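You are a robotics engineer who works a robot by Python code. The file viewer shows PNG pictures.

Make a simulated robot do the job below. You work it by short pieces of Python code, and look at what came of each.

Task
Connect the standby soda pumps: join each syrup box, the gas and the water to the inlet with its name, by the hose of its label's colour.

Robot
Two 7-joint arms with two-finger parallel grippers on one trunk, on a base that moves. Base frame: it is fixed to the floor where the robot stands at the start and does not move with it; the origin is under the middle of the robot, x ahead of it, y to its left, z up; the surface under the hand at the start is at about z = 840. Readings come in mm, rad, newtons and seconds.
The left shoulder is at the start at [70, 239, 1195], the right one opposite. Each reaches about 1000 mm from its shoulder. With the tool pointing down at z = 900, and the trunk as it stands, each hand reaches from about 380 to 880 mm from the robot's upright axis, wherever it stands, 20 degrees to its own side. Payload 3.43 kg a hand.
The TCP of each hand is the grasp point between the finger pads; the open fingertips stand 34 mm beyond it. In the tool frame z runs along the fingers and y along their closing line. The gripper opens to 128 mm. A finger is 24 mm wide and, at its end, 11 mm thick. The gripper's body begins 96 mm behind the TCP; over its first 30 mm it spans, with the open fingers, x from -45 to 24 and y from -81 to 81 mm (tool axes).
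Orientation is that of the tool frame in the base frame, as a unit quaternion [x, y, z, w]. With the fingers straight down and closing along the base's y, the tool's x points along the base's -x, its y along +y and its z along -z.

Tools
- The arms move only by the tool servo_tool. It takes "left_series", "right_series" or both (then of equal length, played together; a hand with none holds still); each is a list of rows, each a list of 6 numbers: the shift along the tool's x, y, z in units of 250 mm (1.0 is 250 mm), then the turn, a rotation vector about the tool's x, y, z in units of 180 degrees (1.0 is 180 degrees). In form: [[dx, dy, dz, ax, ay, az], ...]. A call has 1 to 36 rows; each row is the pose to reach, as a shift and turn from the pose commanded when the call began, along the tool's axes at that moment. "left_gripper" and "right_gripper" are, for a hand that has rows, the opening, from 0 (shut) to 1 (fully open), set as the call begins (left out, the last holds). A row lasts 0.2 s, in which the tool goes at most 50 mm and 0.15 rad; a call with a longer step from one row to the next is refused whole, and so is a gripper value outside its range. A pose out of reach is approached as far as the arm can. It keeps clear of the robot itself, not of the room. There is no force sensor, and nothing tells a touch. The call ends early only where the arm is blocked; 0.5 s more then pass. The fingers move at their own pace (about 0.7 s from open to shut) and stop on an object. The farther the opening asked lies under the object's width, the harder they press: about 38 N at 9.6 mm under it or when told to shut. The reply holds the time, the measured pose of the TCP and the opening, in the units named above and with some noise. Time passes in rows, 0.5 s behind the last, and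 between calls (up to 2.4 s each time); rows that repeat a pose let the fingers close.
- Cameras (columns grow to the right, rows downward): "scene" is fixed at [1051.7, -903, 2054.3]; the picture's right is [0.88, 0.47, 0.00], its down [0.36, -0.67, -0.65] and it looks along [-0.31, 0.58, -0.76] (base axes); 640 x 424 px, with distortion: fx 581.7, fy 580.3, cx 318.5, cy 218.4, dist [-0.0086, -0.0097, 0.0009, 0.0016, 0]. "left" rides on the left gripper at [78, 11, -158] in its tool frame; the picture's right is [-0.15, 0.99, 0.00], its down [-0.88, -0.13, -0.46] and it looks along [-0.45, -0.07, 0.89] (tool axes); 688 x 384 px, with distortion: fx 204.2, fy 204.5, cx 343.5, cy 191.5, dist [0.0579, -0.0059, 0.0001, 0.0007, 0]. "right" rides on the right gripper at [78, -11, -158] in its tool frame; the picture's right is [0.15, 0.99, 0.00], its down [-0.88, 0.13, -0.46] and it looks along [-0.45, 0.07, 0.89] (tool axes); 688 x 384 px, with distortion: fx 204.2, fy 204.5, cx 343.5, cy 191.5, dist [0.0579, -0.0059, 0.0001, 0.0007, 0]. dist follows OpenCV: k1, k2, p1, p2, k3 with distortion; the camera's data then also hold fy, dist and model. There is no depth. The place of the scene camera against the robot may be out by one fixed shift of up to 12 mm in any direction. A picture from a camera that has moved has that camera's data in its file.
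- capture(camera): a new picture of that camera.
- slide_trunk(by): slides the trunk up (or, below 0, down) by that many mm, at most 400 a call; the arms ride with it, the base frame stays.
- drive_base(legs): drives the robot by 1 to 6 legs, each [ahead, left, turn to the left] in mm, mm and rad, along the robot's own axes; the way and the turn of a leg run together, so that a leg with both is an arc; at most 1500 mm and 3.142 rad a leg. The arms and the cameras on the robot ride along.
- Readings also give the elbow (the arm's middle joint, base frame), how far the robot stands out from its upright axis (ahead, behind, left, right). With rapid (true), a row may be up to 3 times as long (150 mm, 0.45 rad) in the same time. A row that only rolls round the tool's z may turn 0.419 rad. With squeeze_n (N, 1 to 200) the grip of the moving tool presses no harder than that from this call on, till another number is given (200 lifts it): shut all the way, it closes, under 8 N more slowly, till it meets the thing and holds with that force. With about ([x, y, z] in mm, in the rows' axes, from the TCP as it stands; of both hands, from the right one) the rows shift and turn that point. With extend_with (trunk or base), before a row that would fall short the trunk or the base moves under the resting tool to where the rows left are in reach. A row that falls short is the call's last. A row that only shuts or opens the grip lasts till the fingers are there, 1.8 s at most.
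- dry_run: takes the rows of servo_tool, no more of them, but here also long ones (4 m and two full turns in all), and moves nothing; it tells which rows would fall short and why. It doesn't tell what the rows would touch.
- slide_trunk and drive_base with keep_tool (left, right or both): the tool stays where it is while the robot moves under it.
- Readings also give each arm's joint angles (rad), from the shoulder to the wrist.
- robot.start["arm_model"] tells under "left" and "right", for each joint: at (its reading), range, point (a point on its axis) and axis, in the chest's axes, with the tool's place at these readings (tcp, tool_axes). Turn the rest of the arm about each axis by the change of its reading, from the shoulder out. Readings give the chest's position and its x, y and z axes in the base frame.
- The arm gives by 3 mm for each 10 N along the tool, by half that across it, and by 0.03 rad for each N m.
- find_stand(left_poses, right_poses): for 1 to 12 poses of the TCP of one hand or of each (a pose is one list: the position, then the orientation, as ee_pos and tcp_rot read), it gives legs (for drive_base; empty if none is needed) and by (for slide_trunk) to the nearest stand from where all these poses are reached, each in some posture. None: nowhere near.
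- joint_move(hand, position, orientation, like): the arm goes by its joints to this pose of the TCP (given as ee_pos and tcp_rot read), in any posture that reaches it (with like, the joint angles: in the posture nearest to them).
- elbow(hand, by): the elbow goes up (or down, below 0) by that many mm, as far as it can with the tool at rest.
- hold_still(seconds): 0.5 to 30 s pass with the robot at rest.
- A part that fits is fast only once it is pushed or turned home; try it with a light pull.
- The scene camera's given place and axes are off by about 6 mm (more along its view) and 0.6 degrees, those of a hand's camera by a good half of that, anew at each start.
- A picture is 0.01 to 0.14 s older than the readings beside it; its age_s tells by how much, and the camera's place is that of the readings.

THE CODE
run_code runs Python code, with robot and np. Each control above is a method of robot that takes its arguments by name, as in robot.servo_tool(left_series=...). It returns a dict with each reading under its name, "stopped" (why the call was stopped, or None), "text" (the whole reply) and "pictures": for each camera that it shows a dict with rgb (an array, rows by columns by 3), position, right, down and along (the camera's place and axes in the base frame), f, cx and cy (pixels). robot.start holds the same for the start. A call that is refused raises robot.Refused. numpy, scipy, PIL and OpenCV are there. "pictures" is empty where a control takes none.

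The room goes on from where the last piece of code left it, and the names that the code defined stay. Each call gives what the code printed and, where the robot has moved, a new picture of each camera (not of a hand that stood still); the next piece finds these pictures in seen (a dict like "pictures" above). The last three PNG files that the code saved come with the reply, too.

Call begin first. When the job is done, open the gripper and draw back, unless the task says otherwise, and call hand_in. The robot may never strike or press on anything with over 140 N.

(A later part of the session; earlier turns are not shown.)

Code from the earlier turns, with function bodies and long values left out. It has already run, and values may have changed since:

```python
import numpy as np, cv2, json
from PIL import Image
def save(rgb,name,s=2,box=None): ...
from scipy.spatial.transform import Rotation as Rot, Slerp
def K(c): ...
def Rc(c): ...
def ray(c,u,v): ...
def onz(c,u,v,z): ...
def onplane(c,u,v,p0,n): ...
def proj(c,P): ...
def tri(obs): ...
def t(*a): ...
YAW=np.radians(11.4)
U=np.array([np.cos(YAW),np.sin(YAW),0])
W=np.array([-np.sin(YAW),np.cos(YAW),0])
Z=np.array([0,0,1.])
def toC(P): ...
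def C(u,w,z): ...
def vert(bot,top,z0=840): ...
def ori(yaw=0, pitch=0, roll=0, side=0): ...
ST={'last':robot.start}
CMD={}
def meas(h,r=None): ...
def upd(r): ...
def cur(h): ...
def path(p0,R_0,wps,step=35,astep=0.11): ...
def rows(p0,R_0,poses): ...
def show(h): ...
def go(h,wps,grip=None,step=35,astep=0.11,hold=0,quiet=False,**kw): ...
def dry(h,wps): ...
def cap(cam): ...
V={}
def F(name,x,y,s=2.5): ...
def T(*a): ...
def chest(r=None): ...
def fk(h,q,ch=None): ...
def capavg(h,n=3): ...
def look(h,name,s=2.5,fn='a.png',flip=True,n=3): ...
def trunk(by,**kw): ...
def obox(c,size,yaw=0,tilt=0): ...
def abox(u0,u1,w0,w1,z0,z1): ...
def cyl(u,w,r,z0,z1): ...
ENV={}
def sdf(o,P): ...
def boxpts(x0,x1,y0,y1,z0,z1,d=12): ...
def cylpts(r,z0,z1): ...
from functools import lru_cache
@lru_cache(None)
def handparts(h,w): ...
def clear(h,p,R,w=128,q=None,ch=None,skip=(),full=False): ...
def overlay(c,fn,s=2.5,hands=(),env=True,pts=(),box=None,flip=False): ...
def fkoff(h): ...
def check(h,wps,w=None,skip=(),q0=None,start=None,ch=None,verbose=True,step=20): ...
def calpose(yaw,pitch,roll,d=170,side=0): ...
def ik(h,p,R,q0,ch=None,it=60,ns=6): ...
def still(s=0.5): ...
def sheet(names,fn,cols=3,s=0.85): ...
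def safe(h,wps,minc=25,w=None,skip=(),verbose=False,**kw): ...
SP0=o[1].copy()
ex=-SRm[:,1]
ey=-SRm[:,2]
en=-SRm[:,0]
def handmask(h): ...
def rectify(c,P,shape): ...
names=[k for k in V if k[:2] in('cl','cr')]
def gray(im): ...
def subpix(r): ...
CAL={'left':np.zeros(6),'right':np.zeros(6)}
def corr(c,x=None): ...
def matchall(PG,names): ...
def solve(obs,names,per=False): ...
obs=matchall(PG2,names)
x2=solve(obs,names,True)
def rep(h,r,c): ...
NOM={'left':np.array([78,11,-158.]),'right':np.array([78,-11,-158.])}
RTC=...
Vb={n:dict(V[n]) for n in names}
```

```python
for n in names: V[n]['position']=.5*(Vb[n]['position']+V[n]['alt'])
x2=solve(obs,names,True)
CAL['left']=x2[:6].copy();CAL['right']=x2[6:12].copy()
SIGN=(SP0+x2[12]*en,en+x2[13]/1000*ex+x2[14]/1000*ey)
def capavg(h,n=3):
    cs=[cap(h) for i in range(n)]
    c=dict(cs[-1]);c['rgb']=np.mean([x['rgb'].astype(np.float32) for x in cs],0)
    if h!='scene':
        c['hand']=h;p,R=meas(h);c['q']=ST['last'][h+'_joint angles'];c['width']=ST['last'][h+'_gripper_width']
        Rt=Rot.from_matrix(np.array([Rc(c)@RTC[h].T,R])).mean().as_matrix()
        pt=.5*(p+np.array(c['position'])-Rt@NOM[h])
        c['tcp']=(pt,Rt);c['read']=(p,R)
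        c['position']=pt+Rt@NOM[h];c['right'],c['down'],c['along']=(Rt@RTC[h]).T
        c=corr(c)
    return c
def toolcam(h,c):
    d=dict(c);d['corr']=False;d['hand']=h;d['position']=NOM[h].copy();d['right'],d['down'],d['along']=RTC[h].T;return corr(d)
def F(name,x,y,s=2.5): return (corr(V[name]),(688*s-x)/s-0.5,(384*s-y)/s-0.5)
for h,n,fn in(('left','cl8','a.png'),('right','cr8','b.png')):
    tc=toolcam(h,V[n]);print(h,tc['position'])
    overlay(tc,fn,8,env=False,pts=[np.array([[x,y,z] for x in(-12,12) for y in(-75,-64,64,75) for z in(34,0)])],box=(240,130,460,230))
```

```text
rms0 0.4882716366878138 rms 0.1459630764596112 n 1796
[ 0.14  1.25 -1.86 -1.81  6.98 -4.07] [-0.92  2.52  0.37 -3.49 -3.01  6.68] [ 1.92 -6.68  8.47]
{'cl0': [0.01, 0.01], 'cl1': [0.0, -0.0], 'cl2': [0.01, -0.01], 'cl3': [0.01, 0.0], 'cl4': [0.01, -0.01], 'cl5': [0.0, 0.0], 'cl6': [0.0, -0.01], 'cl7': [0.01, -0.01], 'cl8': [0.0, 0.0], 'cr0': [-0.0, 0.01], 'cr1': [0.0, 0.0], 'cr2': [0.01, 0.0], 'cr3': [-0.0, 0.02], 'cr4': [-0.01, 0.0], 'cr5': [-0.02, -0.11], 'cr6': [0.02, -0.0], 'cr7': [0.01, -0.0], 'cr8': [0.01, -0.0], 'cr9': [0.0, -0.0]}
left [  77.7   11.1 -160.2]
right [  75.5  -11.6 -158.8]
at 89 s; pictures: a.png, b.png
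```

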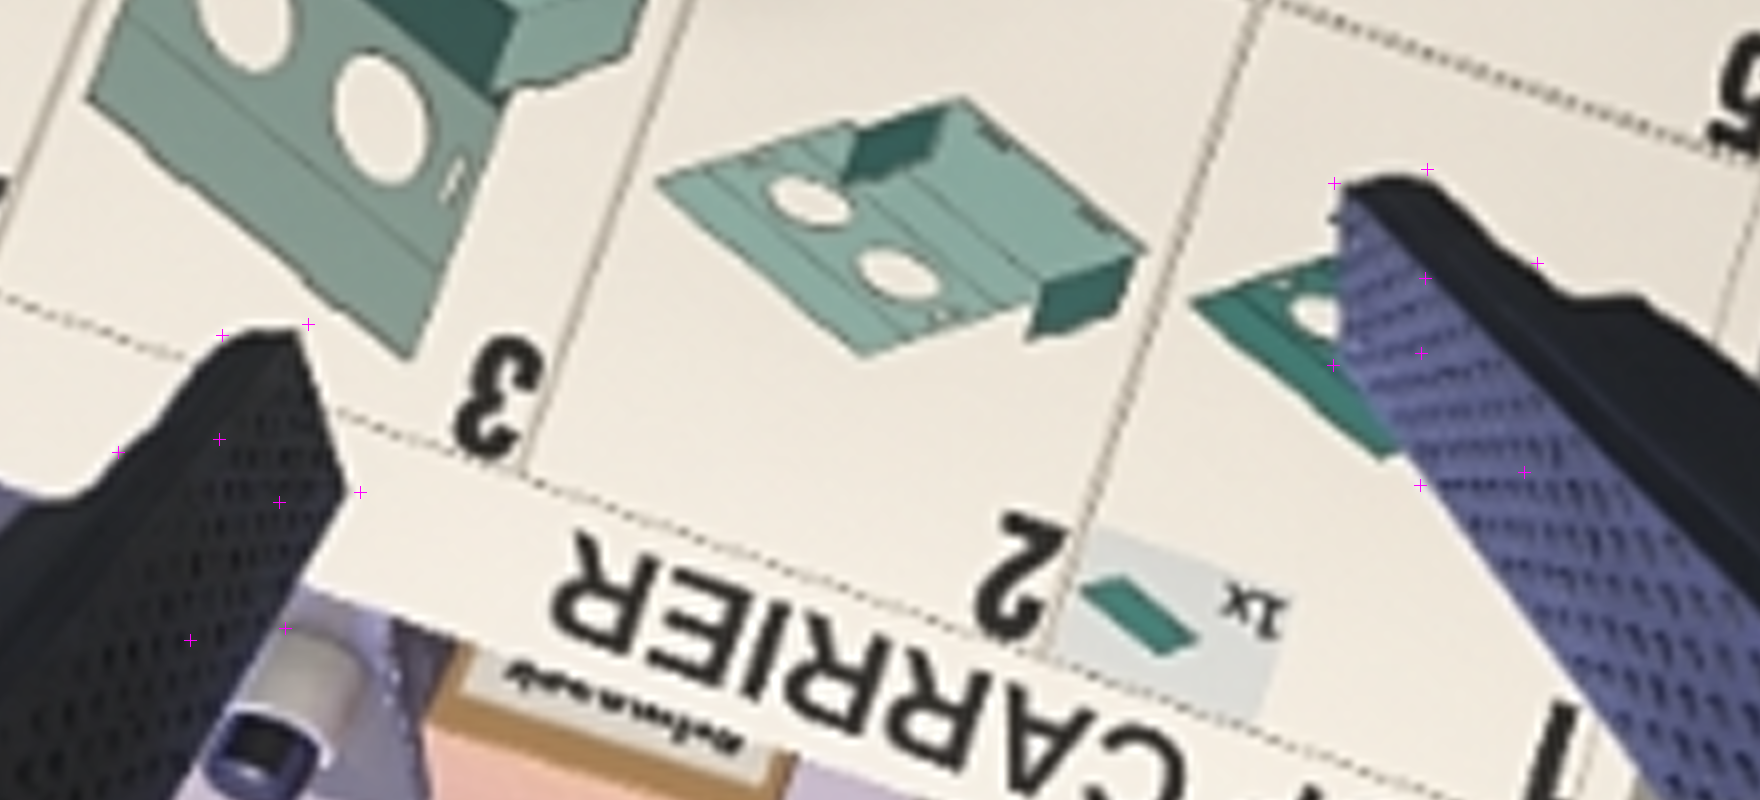

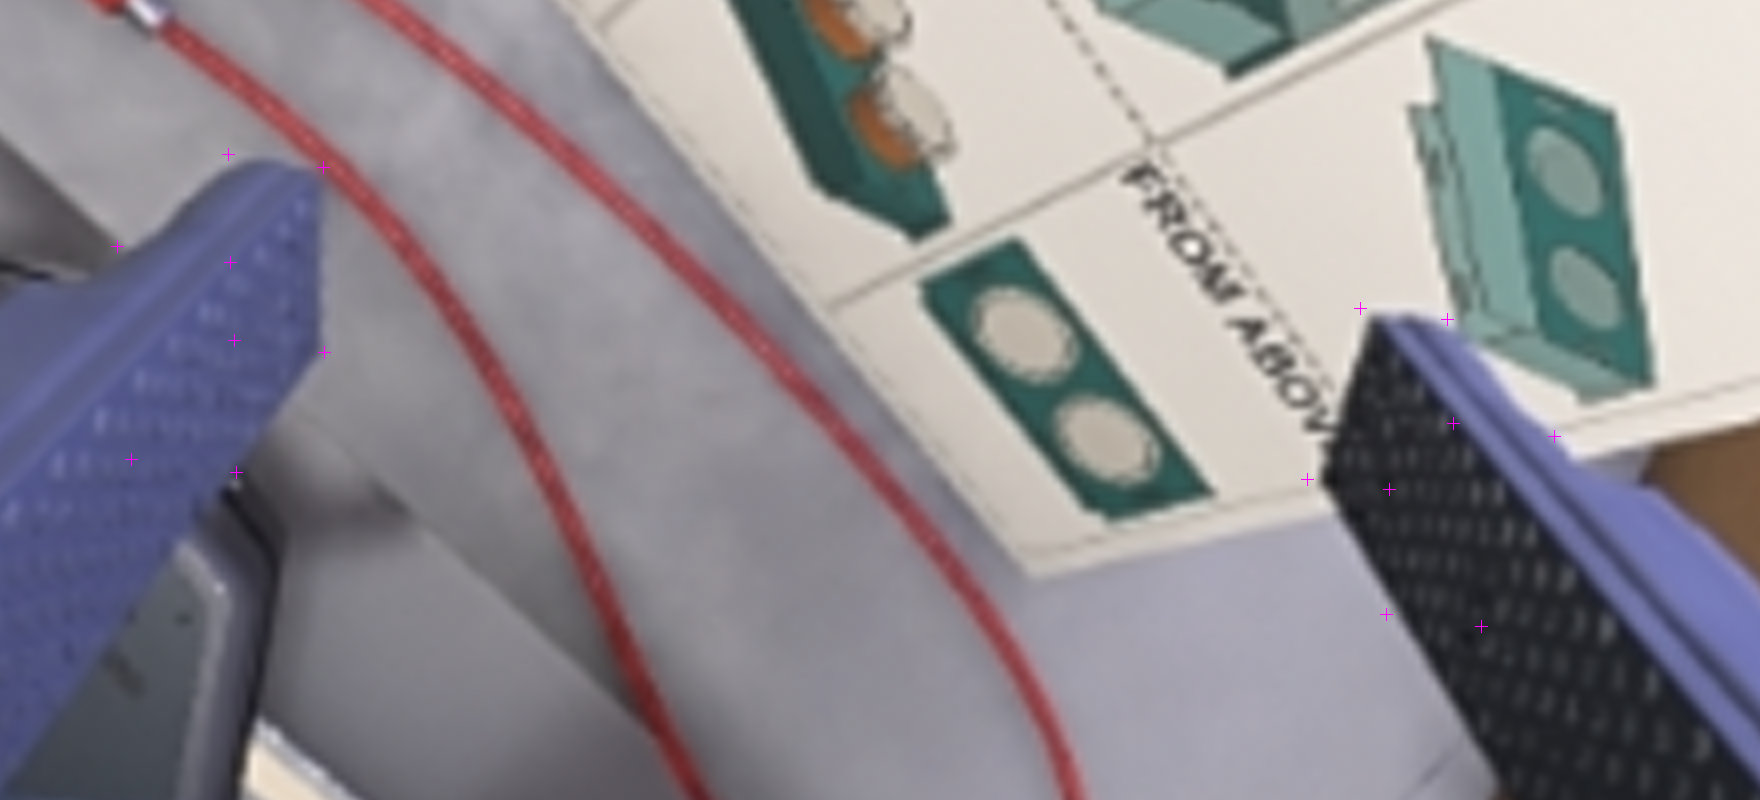

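```python
def base(u,w):
    x,y,th=ST['last']['robot x, y, heading'];legs=[]
    if abs(YAW-th)>0.02: legs.append([0,0,float(YAW-th)]);th=YAW
    d=C(u,w,0)[:2]-np.array([x,y]);c,s=np.cos(th),np.sin(th)
    legs.append([float(c*d[0]+s*d[1]),float(-s*d[0]+c*d[1]),0])
    r=upd(robot.drive_base(legs=legs));CMD.clear()
    x,y,th=r['robot x, y, heading'];print(r['stopped'],toC([x,y,0]),np.degrees(th-YAW));show('left');show('right')
base(90,-170)
still()
look('right','r3',fn='a.png',flip=False);look('left','l3',fn='b.png')
overlay(V['r3'],'a.png');overlay(V['l3'],'b.png',flip=True)
```

```text
None [  93.8 -170.7    0. ] 0.28833902066879297
left C=[ 555.4  355.9 1300.1] w=128.0 elbowC=[ 186.   502.1 1448.4] q=[1.24, 1.59, -0.98, 2.19, 1.48, -1.53, 0.79]
right C=[ 708.3 -377.3 1270.2] w=128.2 elbowC=[ 497.4 -681.5 1400.4] q=[1.41, 0.76, -1.18, 1.97, -1.79, 1.72, 0.94]
at 93 s; pictures: scene, right, left, a.png, b.png
```

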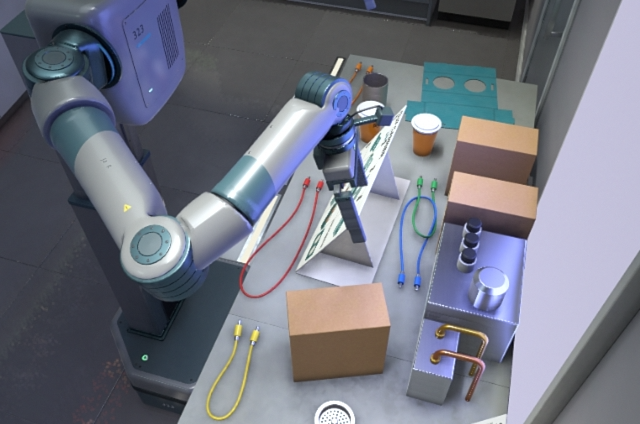

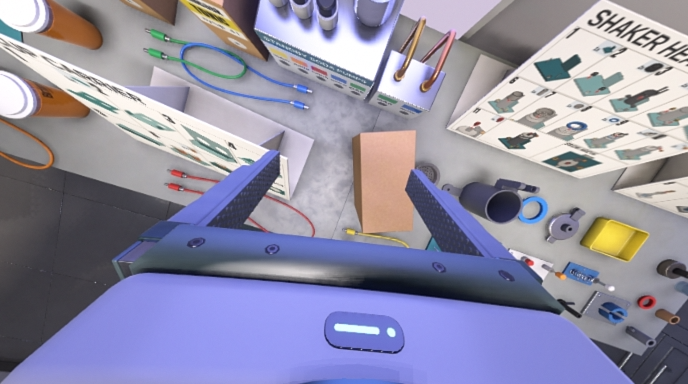

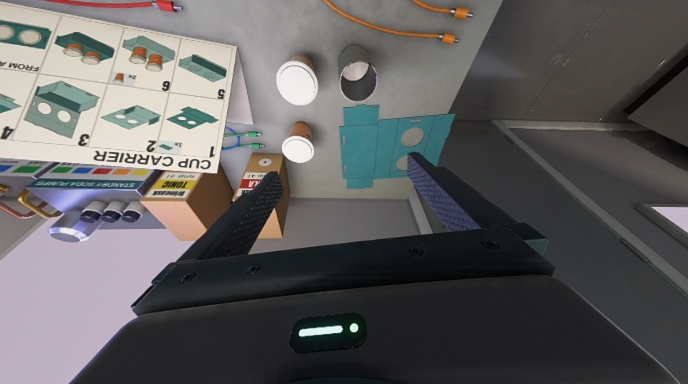

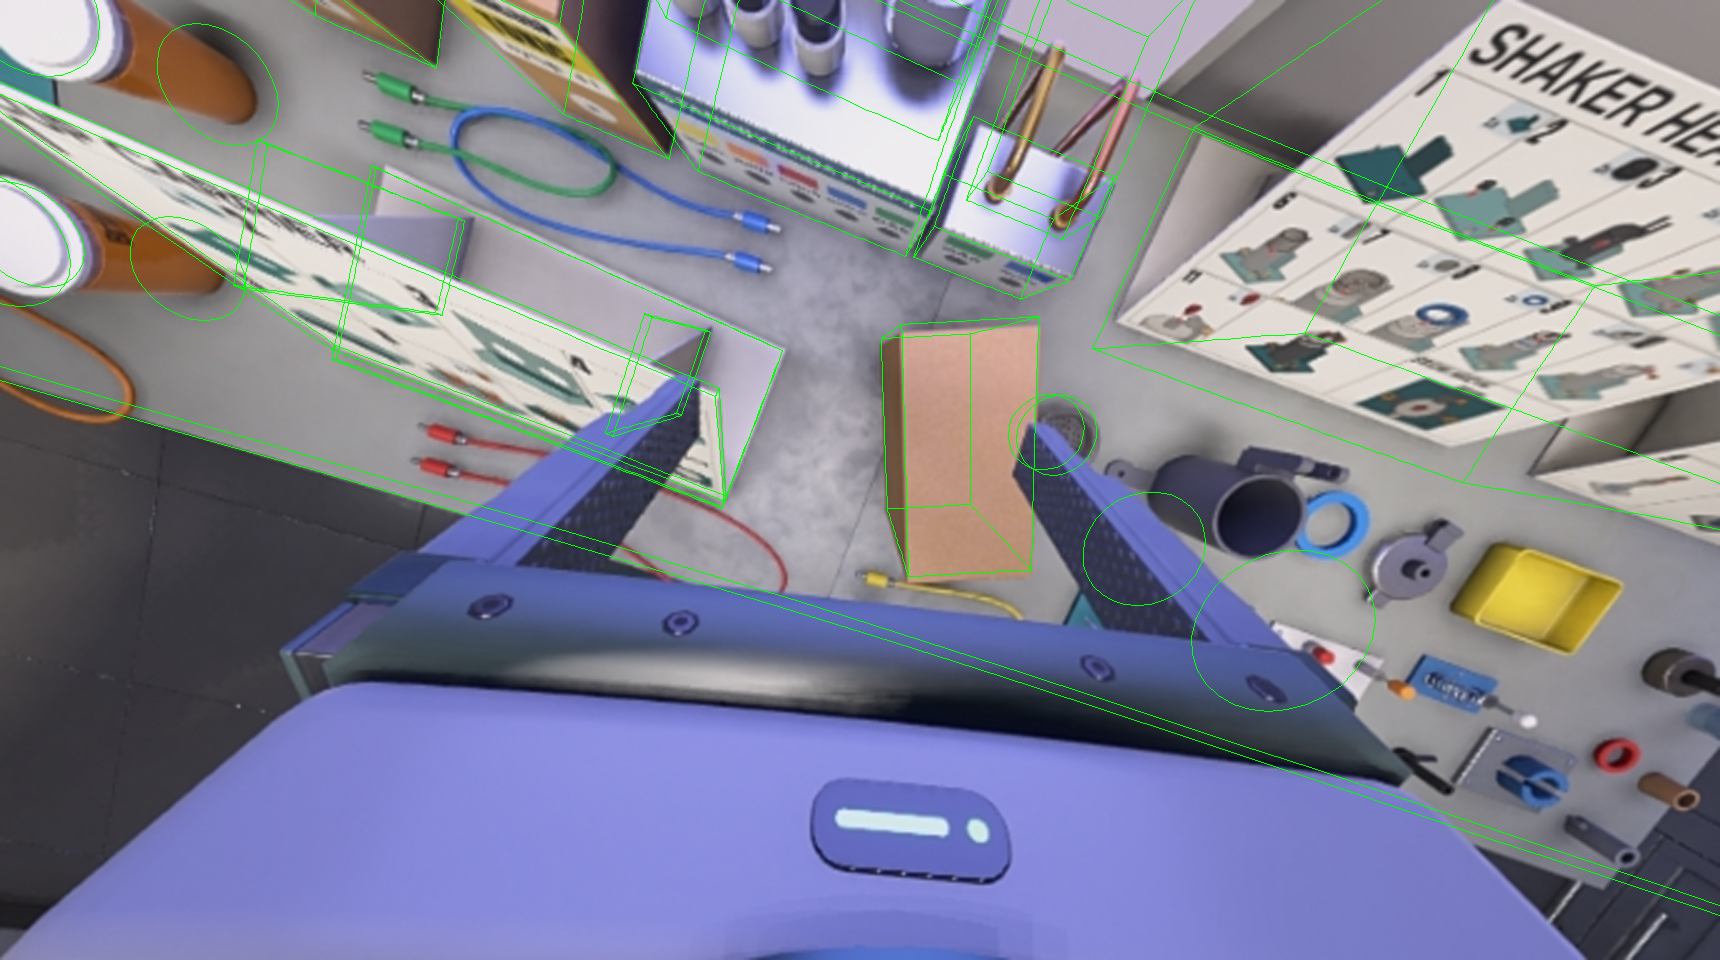

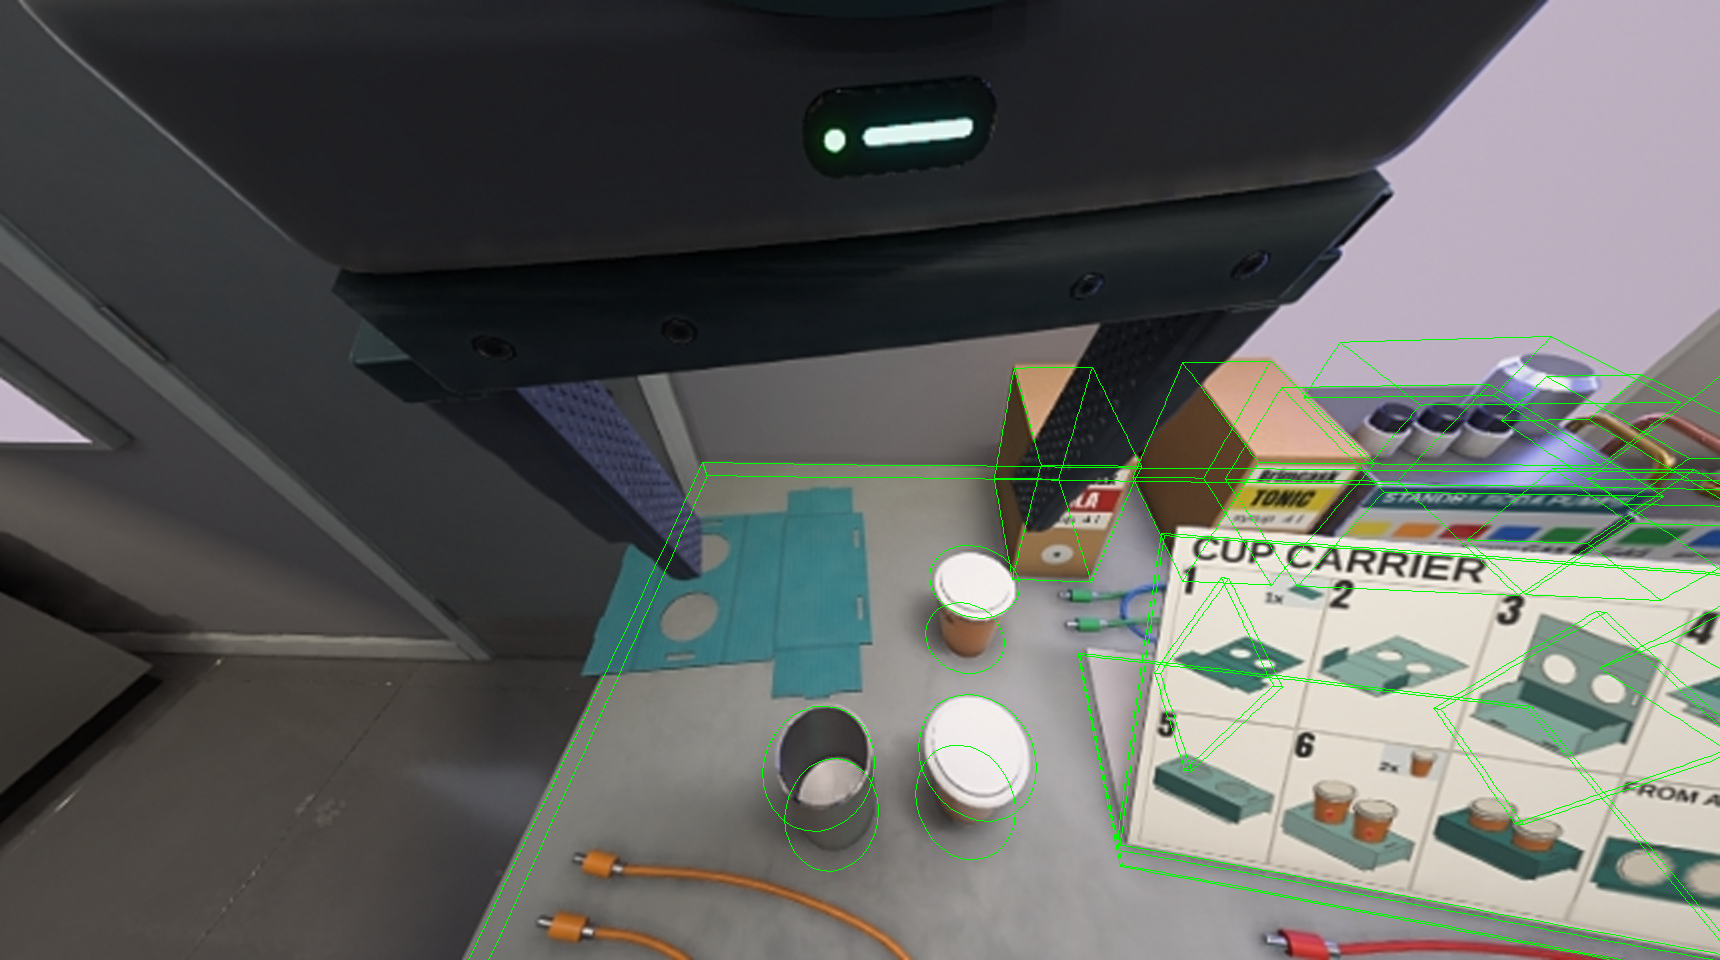

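```python
CMD.clear()
safe('right',(C(640,-330,1250),ori(0,0,180)),grip=0.16)
safe('left',[(C(600,200,1380),ori(-50,40)),(C(650,-130,1400),ori(-90,65))],verbose=True)
still();c=look('left','l4',fn=None)
overlay(c,'a.png',4,env=False,hands=['right'],box=(150,0,540,260),flip=True)
gxx,gyy=np.meshgrid(np.arange(-130,130,.25),np.arange(-320,50,.25))
p,R=meas('right')
im,_=rectify(c,p+gxx[...,None]*R[:,0]+gyy[...,None]*R[:,2],gxx.shape)
im=im.clip(0,255).astype(np.uint8).copy()
for x in range(-120,130,20): cv2.line(im,((x+130)*4,0),((x+130)*4,1480),(0,255,0) if x else (255,0,0),1);cv2.putText(im,str(x),((x+130)*4+2,14),0,.5,(255,255,0),1)
for z in range(-300,50,20): cv2.line(im,(0,(z+320)*4),(1040,(z+320)*4),(0,255,0) if z else (255,0,0),1);cv2.putText(im,str(z),(2,(z+320)*4-2),0,.5,(255,255,0),1)
Image.fromarray(im).save('b.png');print((c['position']-p)@R)
```

```text
right C=[ 641.5 -331.5 1249.9] w=20.3 elbowC=[ 524.9 -645.1 1414.9] q=[1.5, 0.66, -1.33, 1.99, -1.55, 1.77, 1.32] err=[ 1.5 -1.5 -0.1] ang=0.5
   [ 600.  200. 1380.] (256.1, 'finger', 'sign') ikerr 0.000 [1.31, 1.45, -0.89, 2.14, 1.89, -1.25, -0.16]
   [ 650. -130. 1400.] (252.8, 'finger', 'sign') ikerr 0.000 [1.25, 0.73, -0.93, 1.96, 1.97, -1.01, -0.46]
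left C=[ 648.9 -130.1 1402.6] w=128.0 elbowC=[ 485.1  339.1 1349.1] q=[1.25, 0.73, -0.92, 1.97, 1.96, -1.02, -0.46] err=[-1.1 -0.1  2.6] ang=0.2
[  22.8 -378.6 -150.3]
at 100 s; pictures: scene, right, left, a.png, b.png
```

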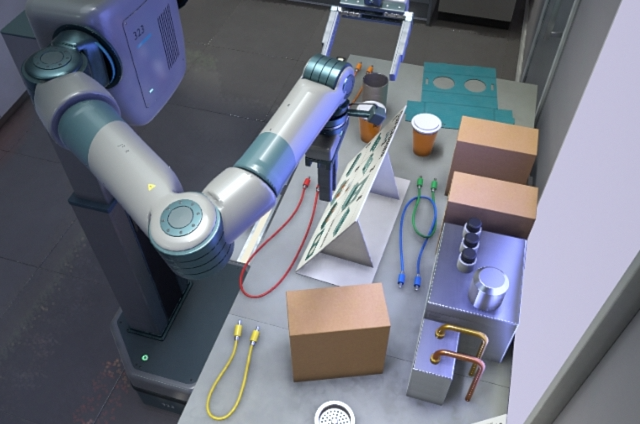

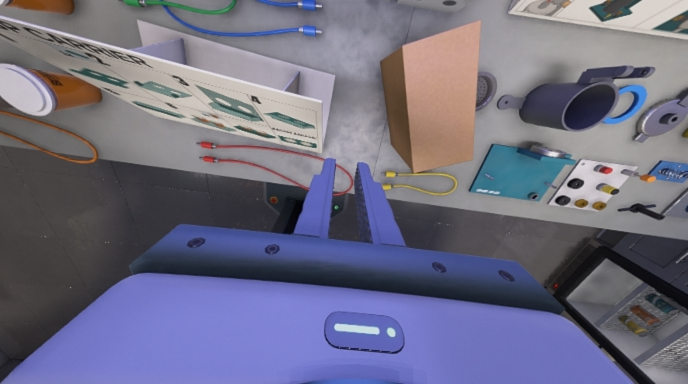

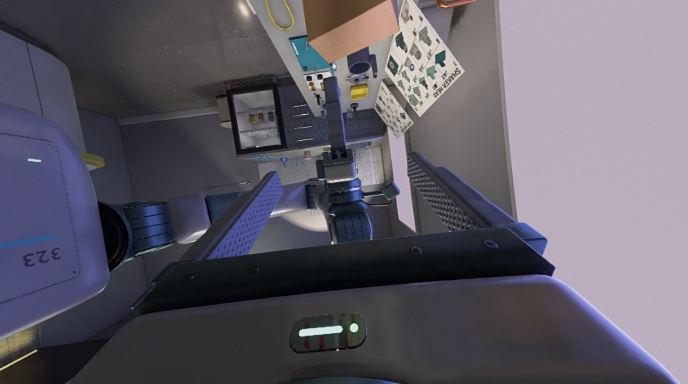

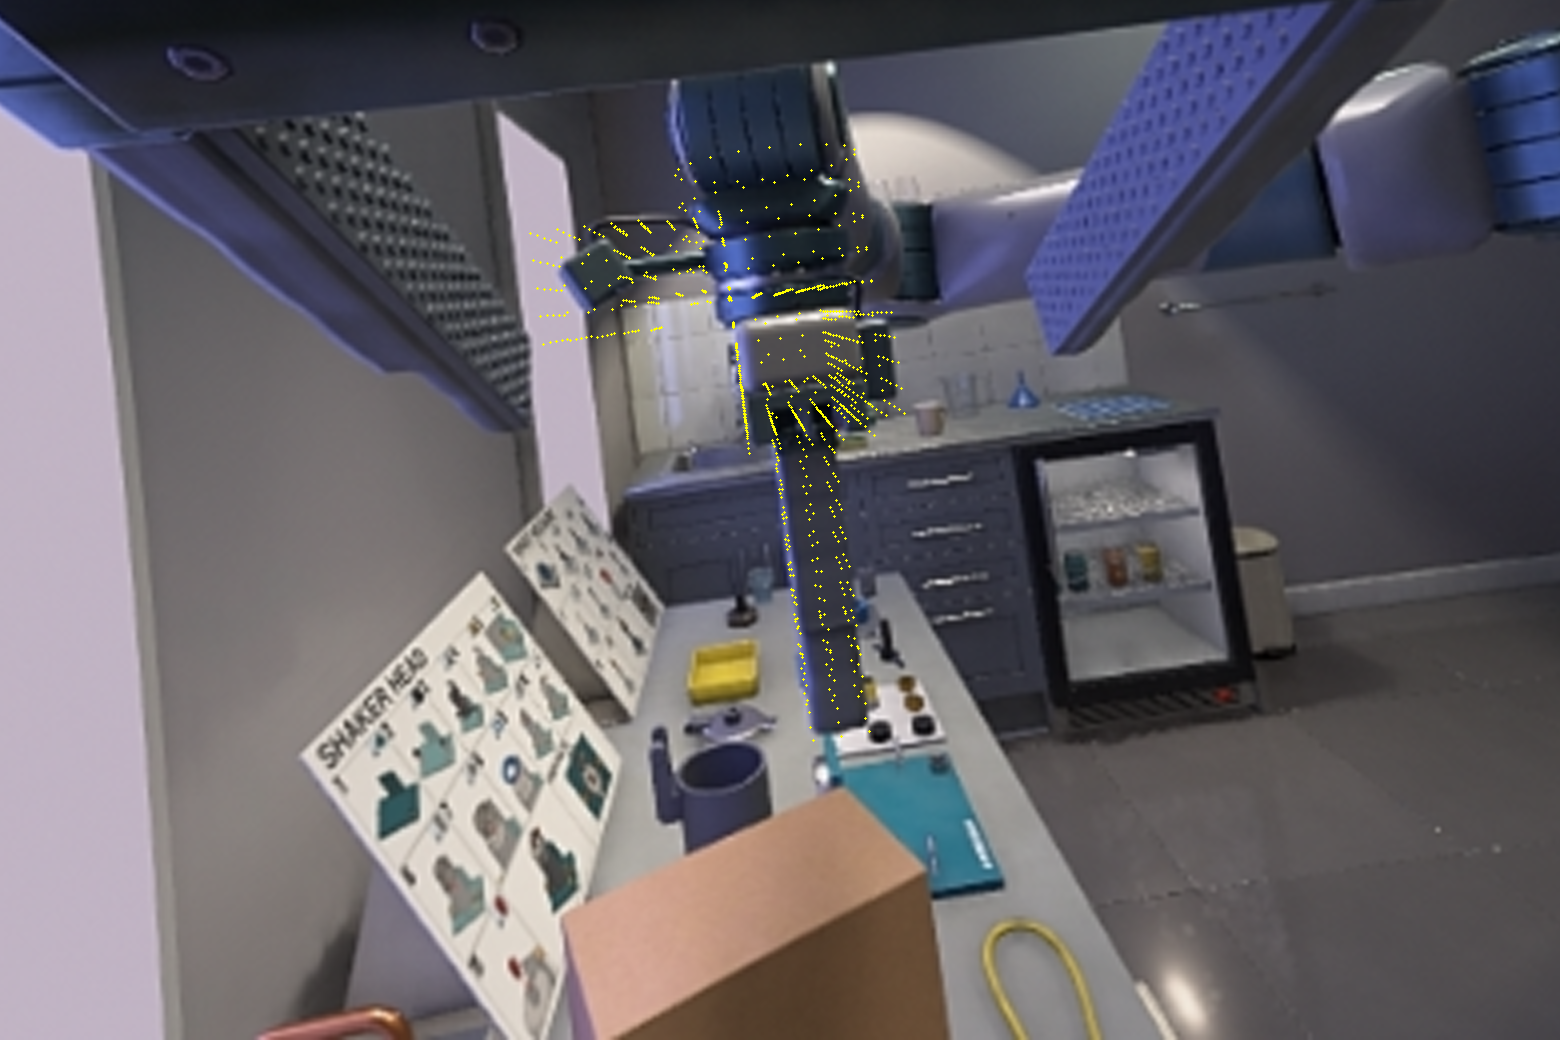

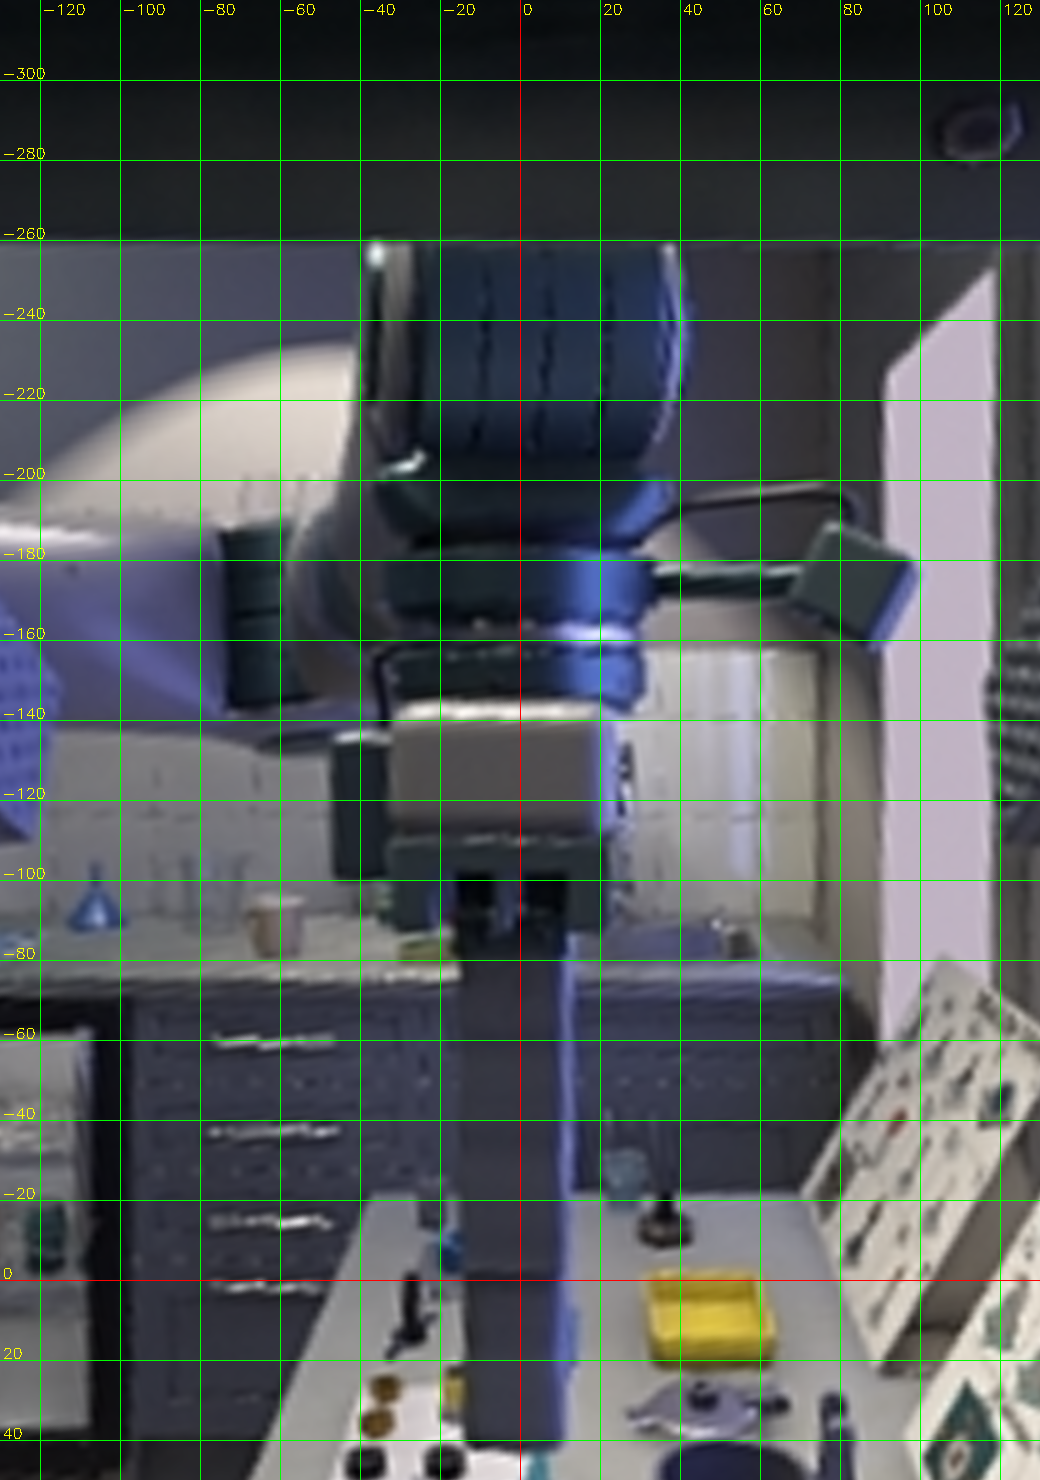

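```python
@lru_cache(None)
def handparts(h,w):
    d={}
    d['finger']=np.r_[boxpts(-12,12,w/2,w/2+11,0,34,8),boxpts(-12,12,-w/2-11,-w/2,0,34,8),boxpts(-12,12,w/2,w/2+17,-96,0),boxpts(-12,12,-w/2-17,-w/2,-96,0)]
    d['body']=np.r_[boxpts(-25,25,-68,68,-144,-96),boxpts(-47,-20,-24,24,-138,-96),boxpts(-14,14,-w/2-17,w/2+17,-112,-96)]
    d['flange']=cylpts(36,-215,-144)
    d['cam']=np.r_[boxpts(66,100,-26,26,-192,-156),boxpts(24,85,-15,15,-200,-170)]
    return d
def clear(h,p,R,w=128,q=None,ch=None,skip=(),full=False):
    res=[]
    parts={k:(v@R.T+p,0) for k,v in handparts(h,int(round(w))).items()}
    parts['wrist']=((p-236*R[:,2])[None],52)
    if q is not None:
        pts=fk(h,q,ch)[2]
        parts['forearm']=(np.linspace(pts[3],pts[5],14),50)
        parts['upper']=(np.linspace(pts[1],pts[3],14),65)
    for k,(P,r) in parts.items():
        for n,o in ENV.items():
            if n in skip or (k,n) in skip: continue
            res.append((round(float(sdf(o,P).min()-r),1),k,n))
    res.sort()
    return res[:4] if full else res[0]
print(toC(onz(V['r3'],1258/2.5,520/2.5,990)),toC(onz(V['r3'],1200/2.5,495/2.5,850)))
ENV['shaker']=cyl(725,-770,70,840,1020)
CMD.clear()
safe('left',[(C(680,150,1330),ori(-30,30)),(C(790,170,1130),ori(-20,20))],verbose=True)
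still();look('left','l5',fn='a.png')
safe('right',[(C(700,-330,1250),ori(0,0,90)),(C(830,-300,1200),ori(0,5,0)),(C(825,-290,1030),ori(0,5,0))],w=128,grip=1,verbose=True)
still();look('right','r4',fn='b.png');
```

```text
[ 732.  -768.9  990. ] [ 735.5 -816.3  850. ]
   [ 680.  150. 1330.] (203.1, 'finger', 'sign') ikerr 0.000 [1.45, 1.15, -1.12, 2.11, 1.49, -1.41, 0.42]
   [ 790.  170. 1130.] (37.0, 'finger', 'sign') ikerr 0.000 [1.23, 0.92, -1.29, 1.67, 1.24, -1.27, 0.39]
left C=[ 791.3  170.9 1127.1] w=128.0 elbowC=[ 434.7  398.4 1353.2] q=[1.24, 0.92, -1.3, 1.67, 1.24, -1.26, 0.39] err=[ 1.3  0.9 -2.9] ang=0.1
   [ 700. -330. 1250.] (124.3, 'finger', 'sign') ikerr 0.000 [1.58, 0.61, -1.45, 1.78, -1.54, 1.69, -0.4]
   [ 830. -300. 1200.] (108.0, 'finger', 'heads') ikerr 0.000 [1.54, 0.41, -1.52, 1.32, -1.68, 1.55, -2.23]
   [ 825. -290. 1030.] (30.1, 'finger', 'pump') ikerr 0.000 [1.32, 0.36, -1.6, 1.22, -1.82, 1.33, -2.24]
right C=[ 824.3 -291.8 1028.5] w=128.0 elbowC=[ 563.4 -525.  1321.8] q=[1.28, 0.36, -1.53, 1.23, -1.87, 1.37, -2.25] err=[-0.7 -1.8 -1.5] ang=0.3
at 114 s; pictures: scene, right, left, a.png, b.png
```

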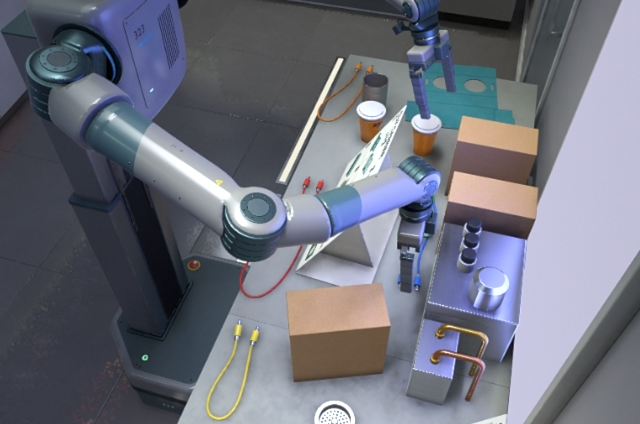

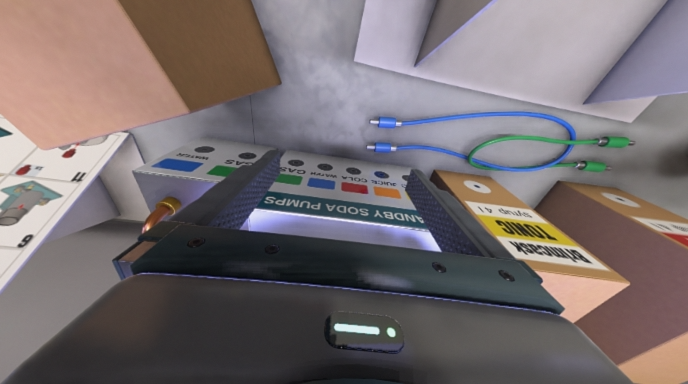

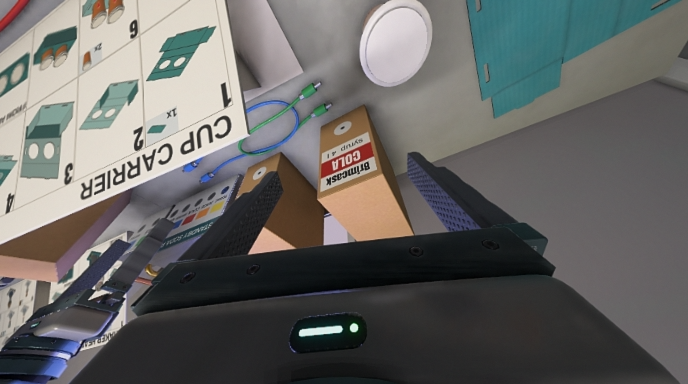

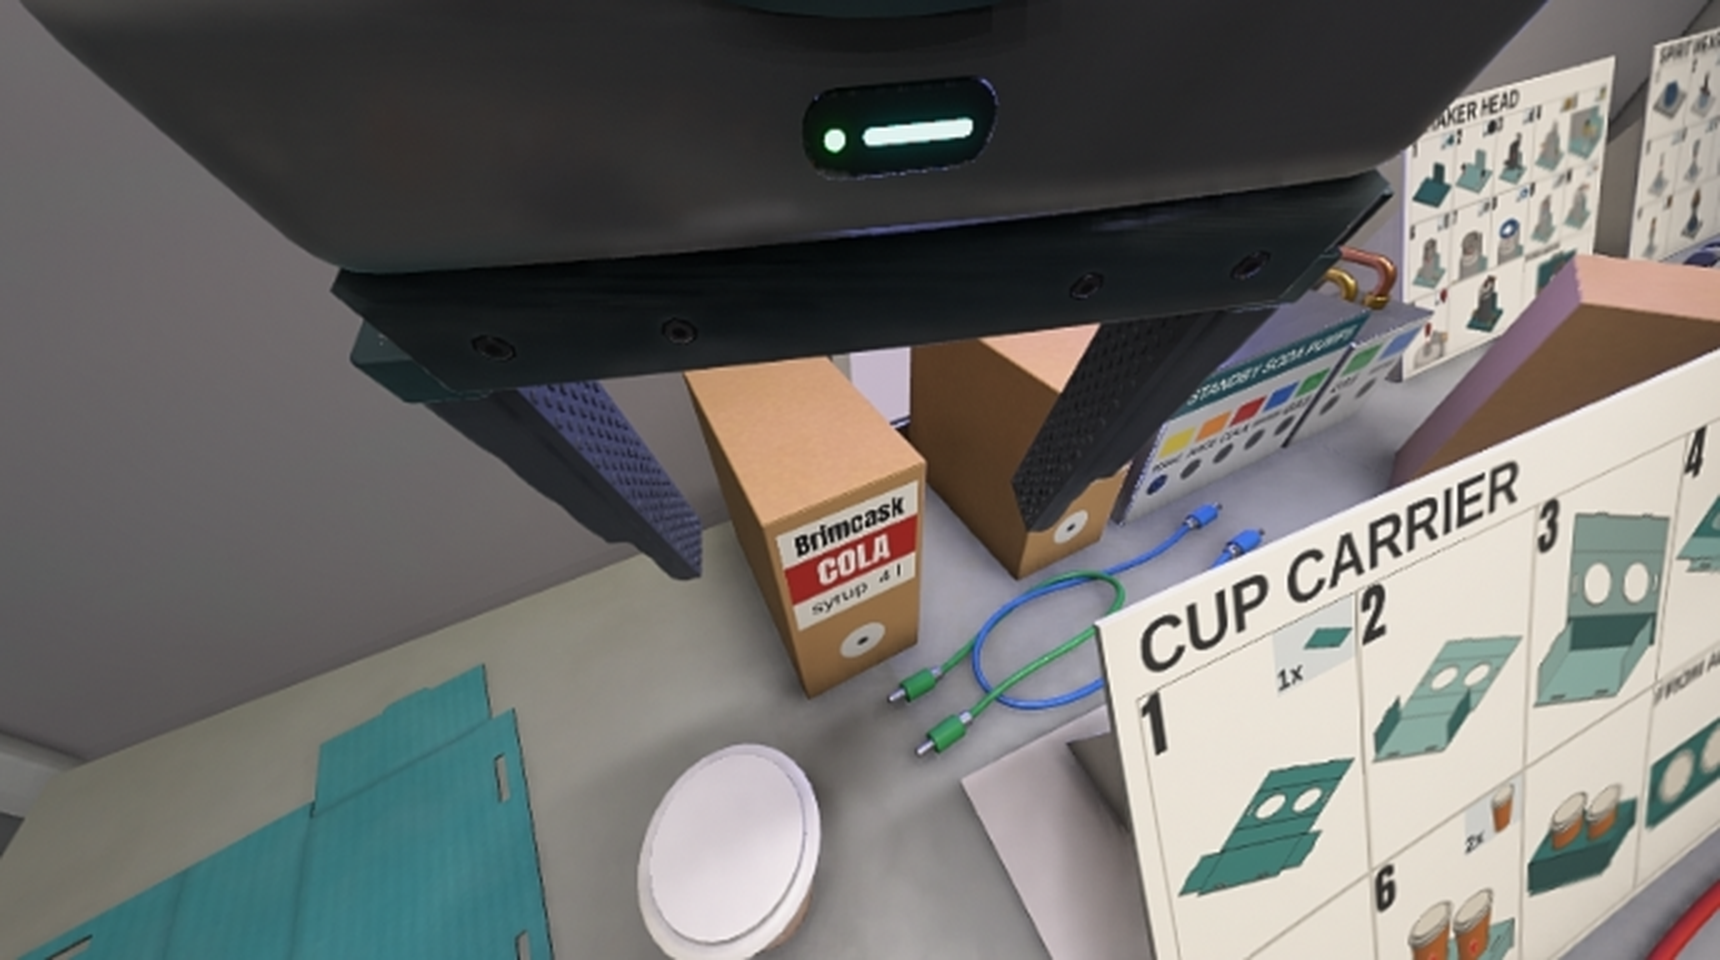

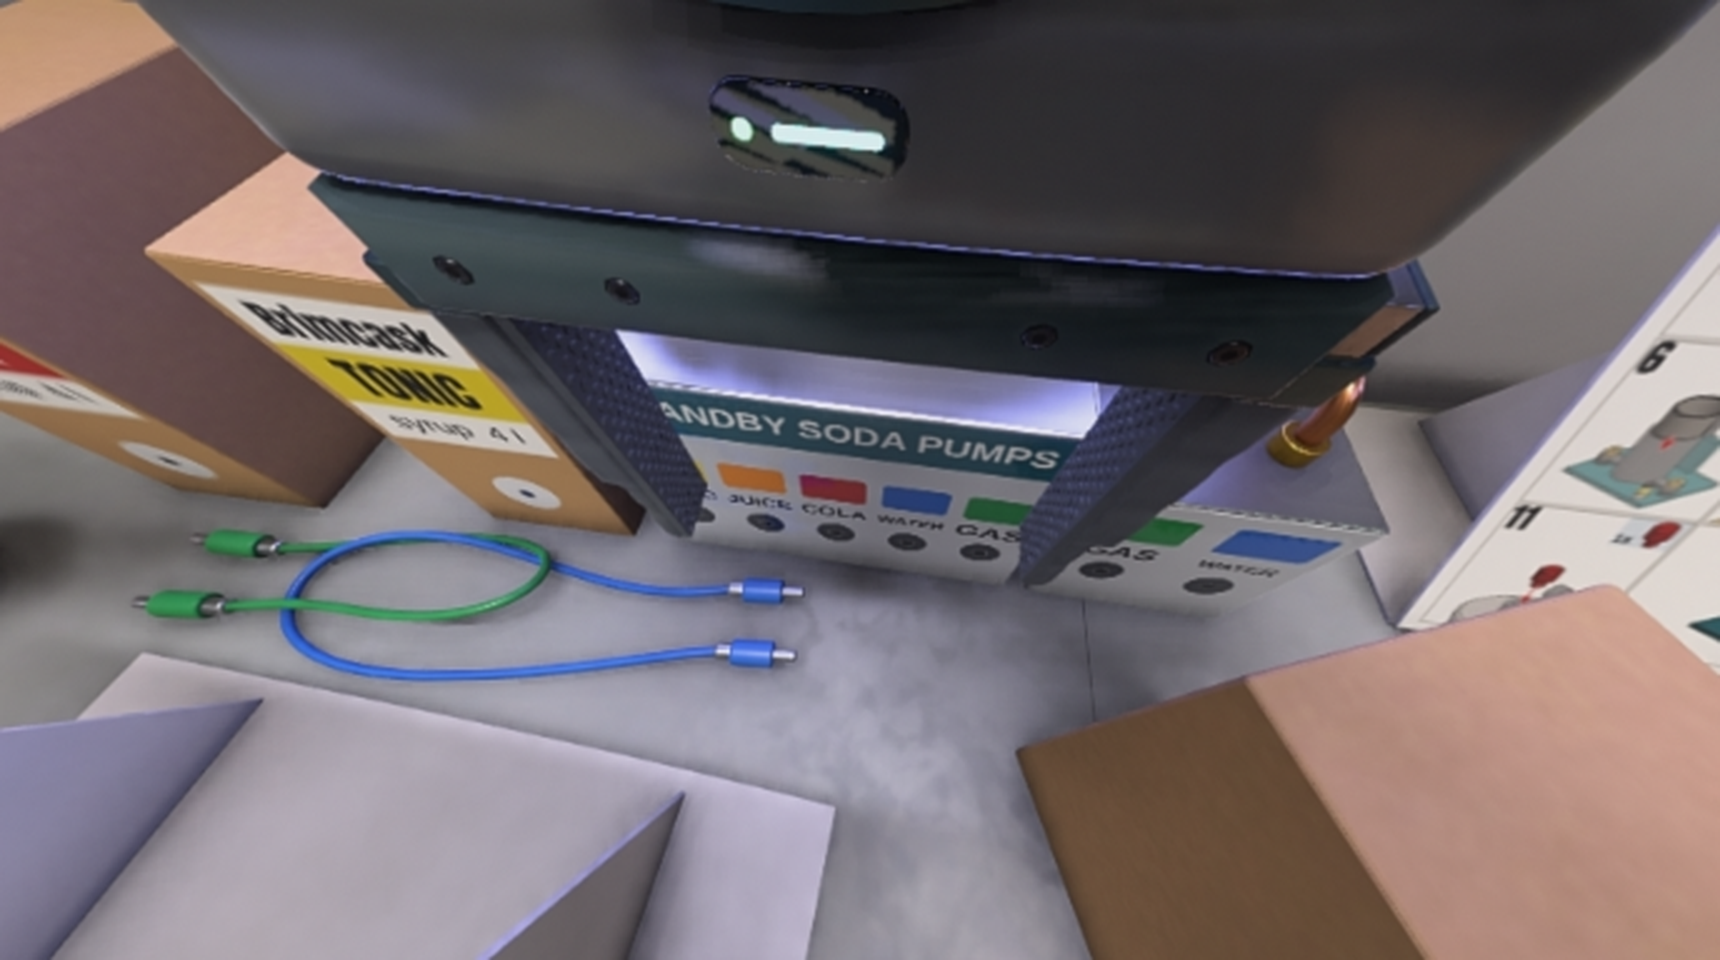

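```python
CMD.clear()
safe('left',[(C(760,200,1230),ori(-20,20)),(C(650,330,1300),ori(-10,20))])
CMD.clear()
safe('right',[(C(825,-290,1110),ori(0,5,0)),(C(835,-390,1100),ori(0,8,0))],verbose=True)
still();look('right','r5',fn=None);CMD.clear()
safe('right',[(C(825,-200,1110),ori(0,3,0)),(C(825,-30,1100),ori(0,0,0)),(C(828,-30,1010),ori(0,0,0))],minc=15,verbose=True)
still();look('right','r6',fn='a.png')
def ortho(c,u0,u1,w0,w1,z,res=.3):
    ww,uu=np.meshgrid(np.arange(w1,w0,-res),np.arange(u1,u0,-res))
    return rectify(corr(c),uu[...,None]*U+ww[...,None]*W+z*Z,uu.shape)[0].clip(0,255).astype(np.uint8)
def face(c,u,w0,w1,z0,z1,res=.3):
    ww,zz=np.meshgrid(np.arange(w1,w0,-res),np.arange(z1,z0,-res))
    return rectify(corr(c),u*U+ww[...,None]*W+zz[...,None]*Z,ww.shape)[0].clip(0,255).astype(np.uint8)
Image.fromarray(np.vstack([ortho(V[n],750,880,-280,180,849) for n in('r4','r6','l5')])).save('b.png')
Image.fromarray(np.vstack([face(V[n],872,-540,-20,850,930) for n in('r1','l1','r4','r5','r6')])).save('c.png')
```

```text
left C=[ 646.7  326.9 1301.5] w=128.0 elbowC=[ 271.   488.  1435.4] q=[1.42, 1.38, -1.14, 1.96, 1.51, -1.52, 0.38] err=[-3.3 -3.1  1.5] ang=0.2
   [ 825. -290. 1110.] (31.0, 'finger', 'pump') ikerr 0.000 [1.39, 0.39, -1.49, 1.3, -1.81, 1.48, -2.23]
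   [ 835. -390. 1100.] (24.7, 'finger', 'juice') ikerr 0.000 [1.37, 0.57, -1.49, 1.35, -1.83, 1.41, -2.34]
NOT RUN (24.7, 'finger', 'juice') 6.9957304806628014e-15 [1.37, 0.57, -1.49, 1.35, -1.83, 1.41, -2.34]
   [ 825. -200. 1110.] (30.9, 'finger', 'pump') ikerr 0.000 [1.39, 0.2, -1.49, 1.15, -1.79, 1.51, -2.19]
   [ 825.  -30. 1100.] (38.6, 'finger', 'tonic') ikerr 0.000 [1.4, -0.32, -1.49, 0.44, -1.76, 1.48, -2.38]
   [ 828.  -30. 1010.] (30.0, 'finger', 'tonic') ikerr 0.035 [1.29, -0.38, -1.57, 0.26, -1.74, 1.33, -2.47]
NOT RUN (30.0, 'finger', 'tonic') 0.03497945763779866 [1.29, -0.38, -1.57, 0.26, -1.74, 1.33, -2.47]
at 118 s; pictures: scene, left, a.png, b.png, c.png
```

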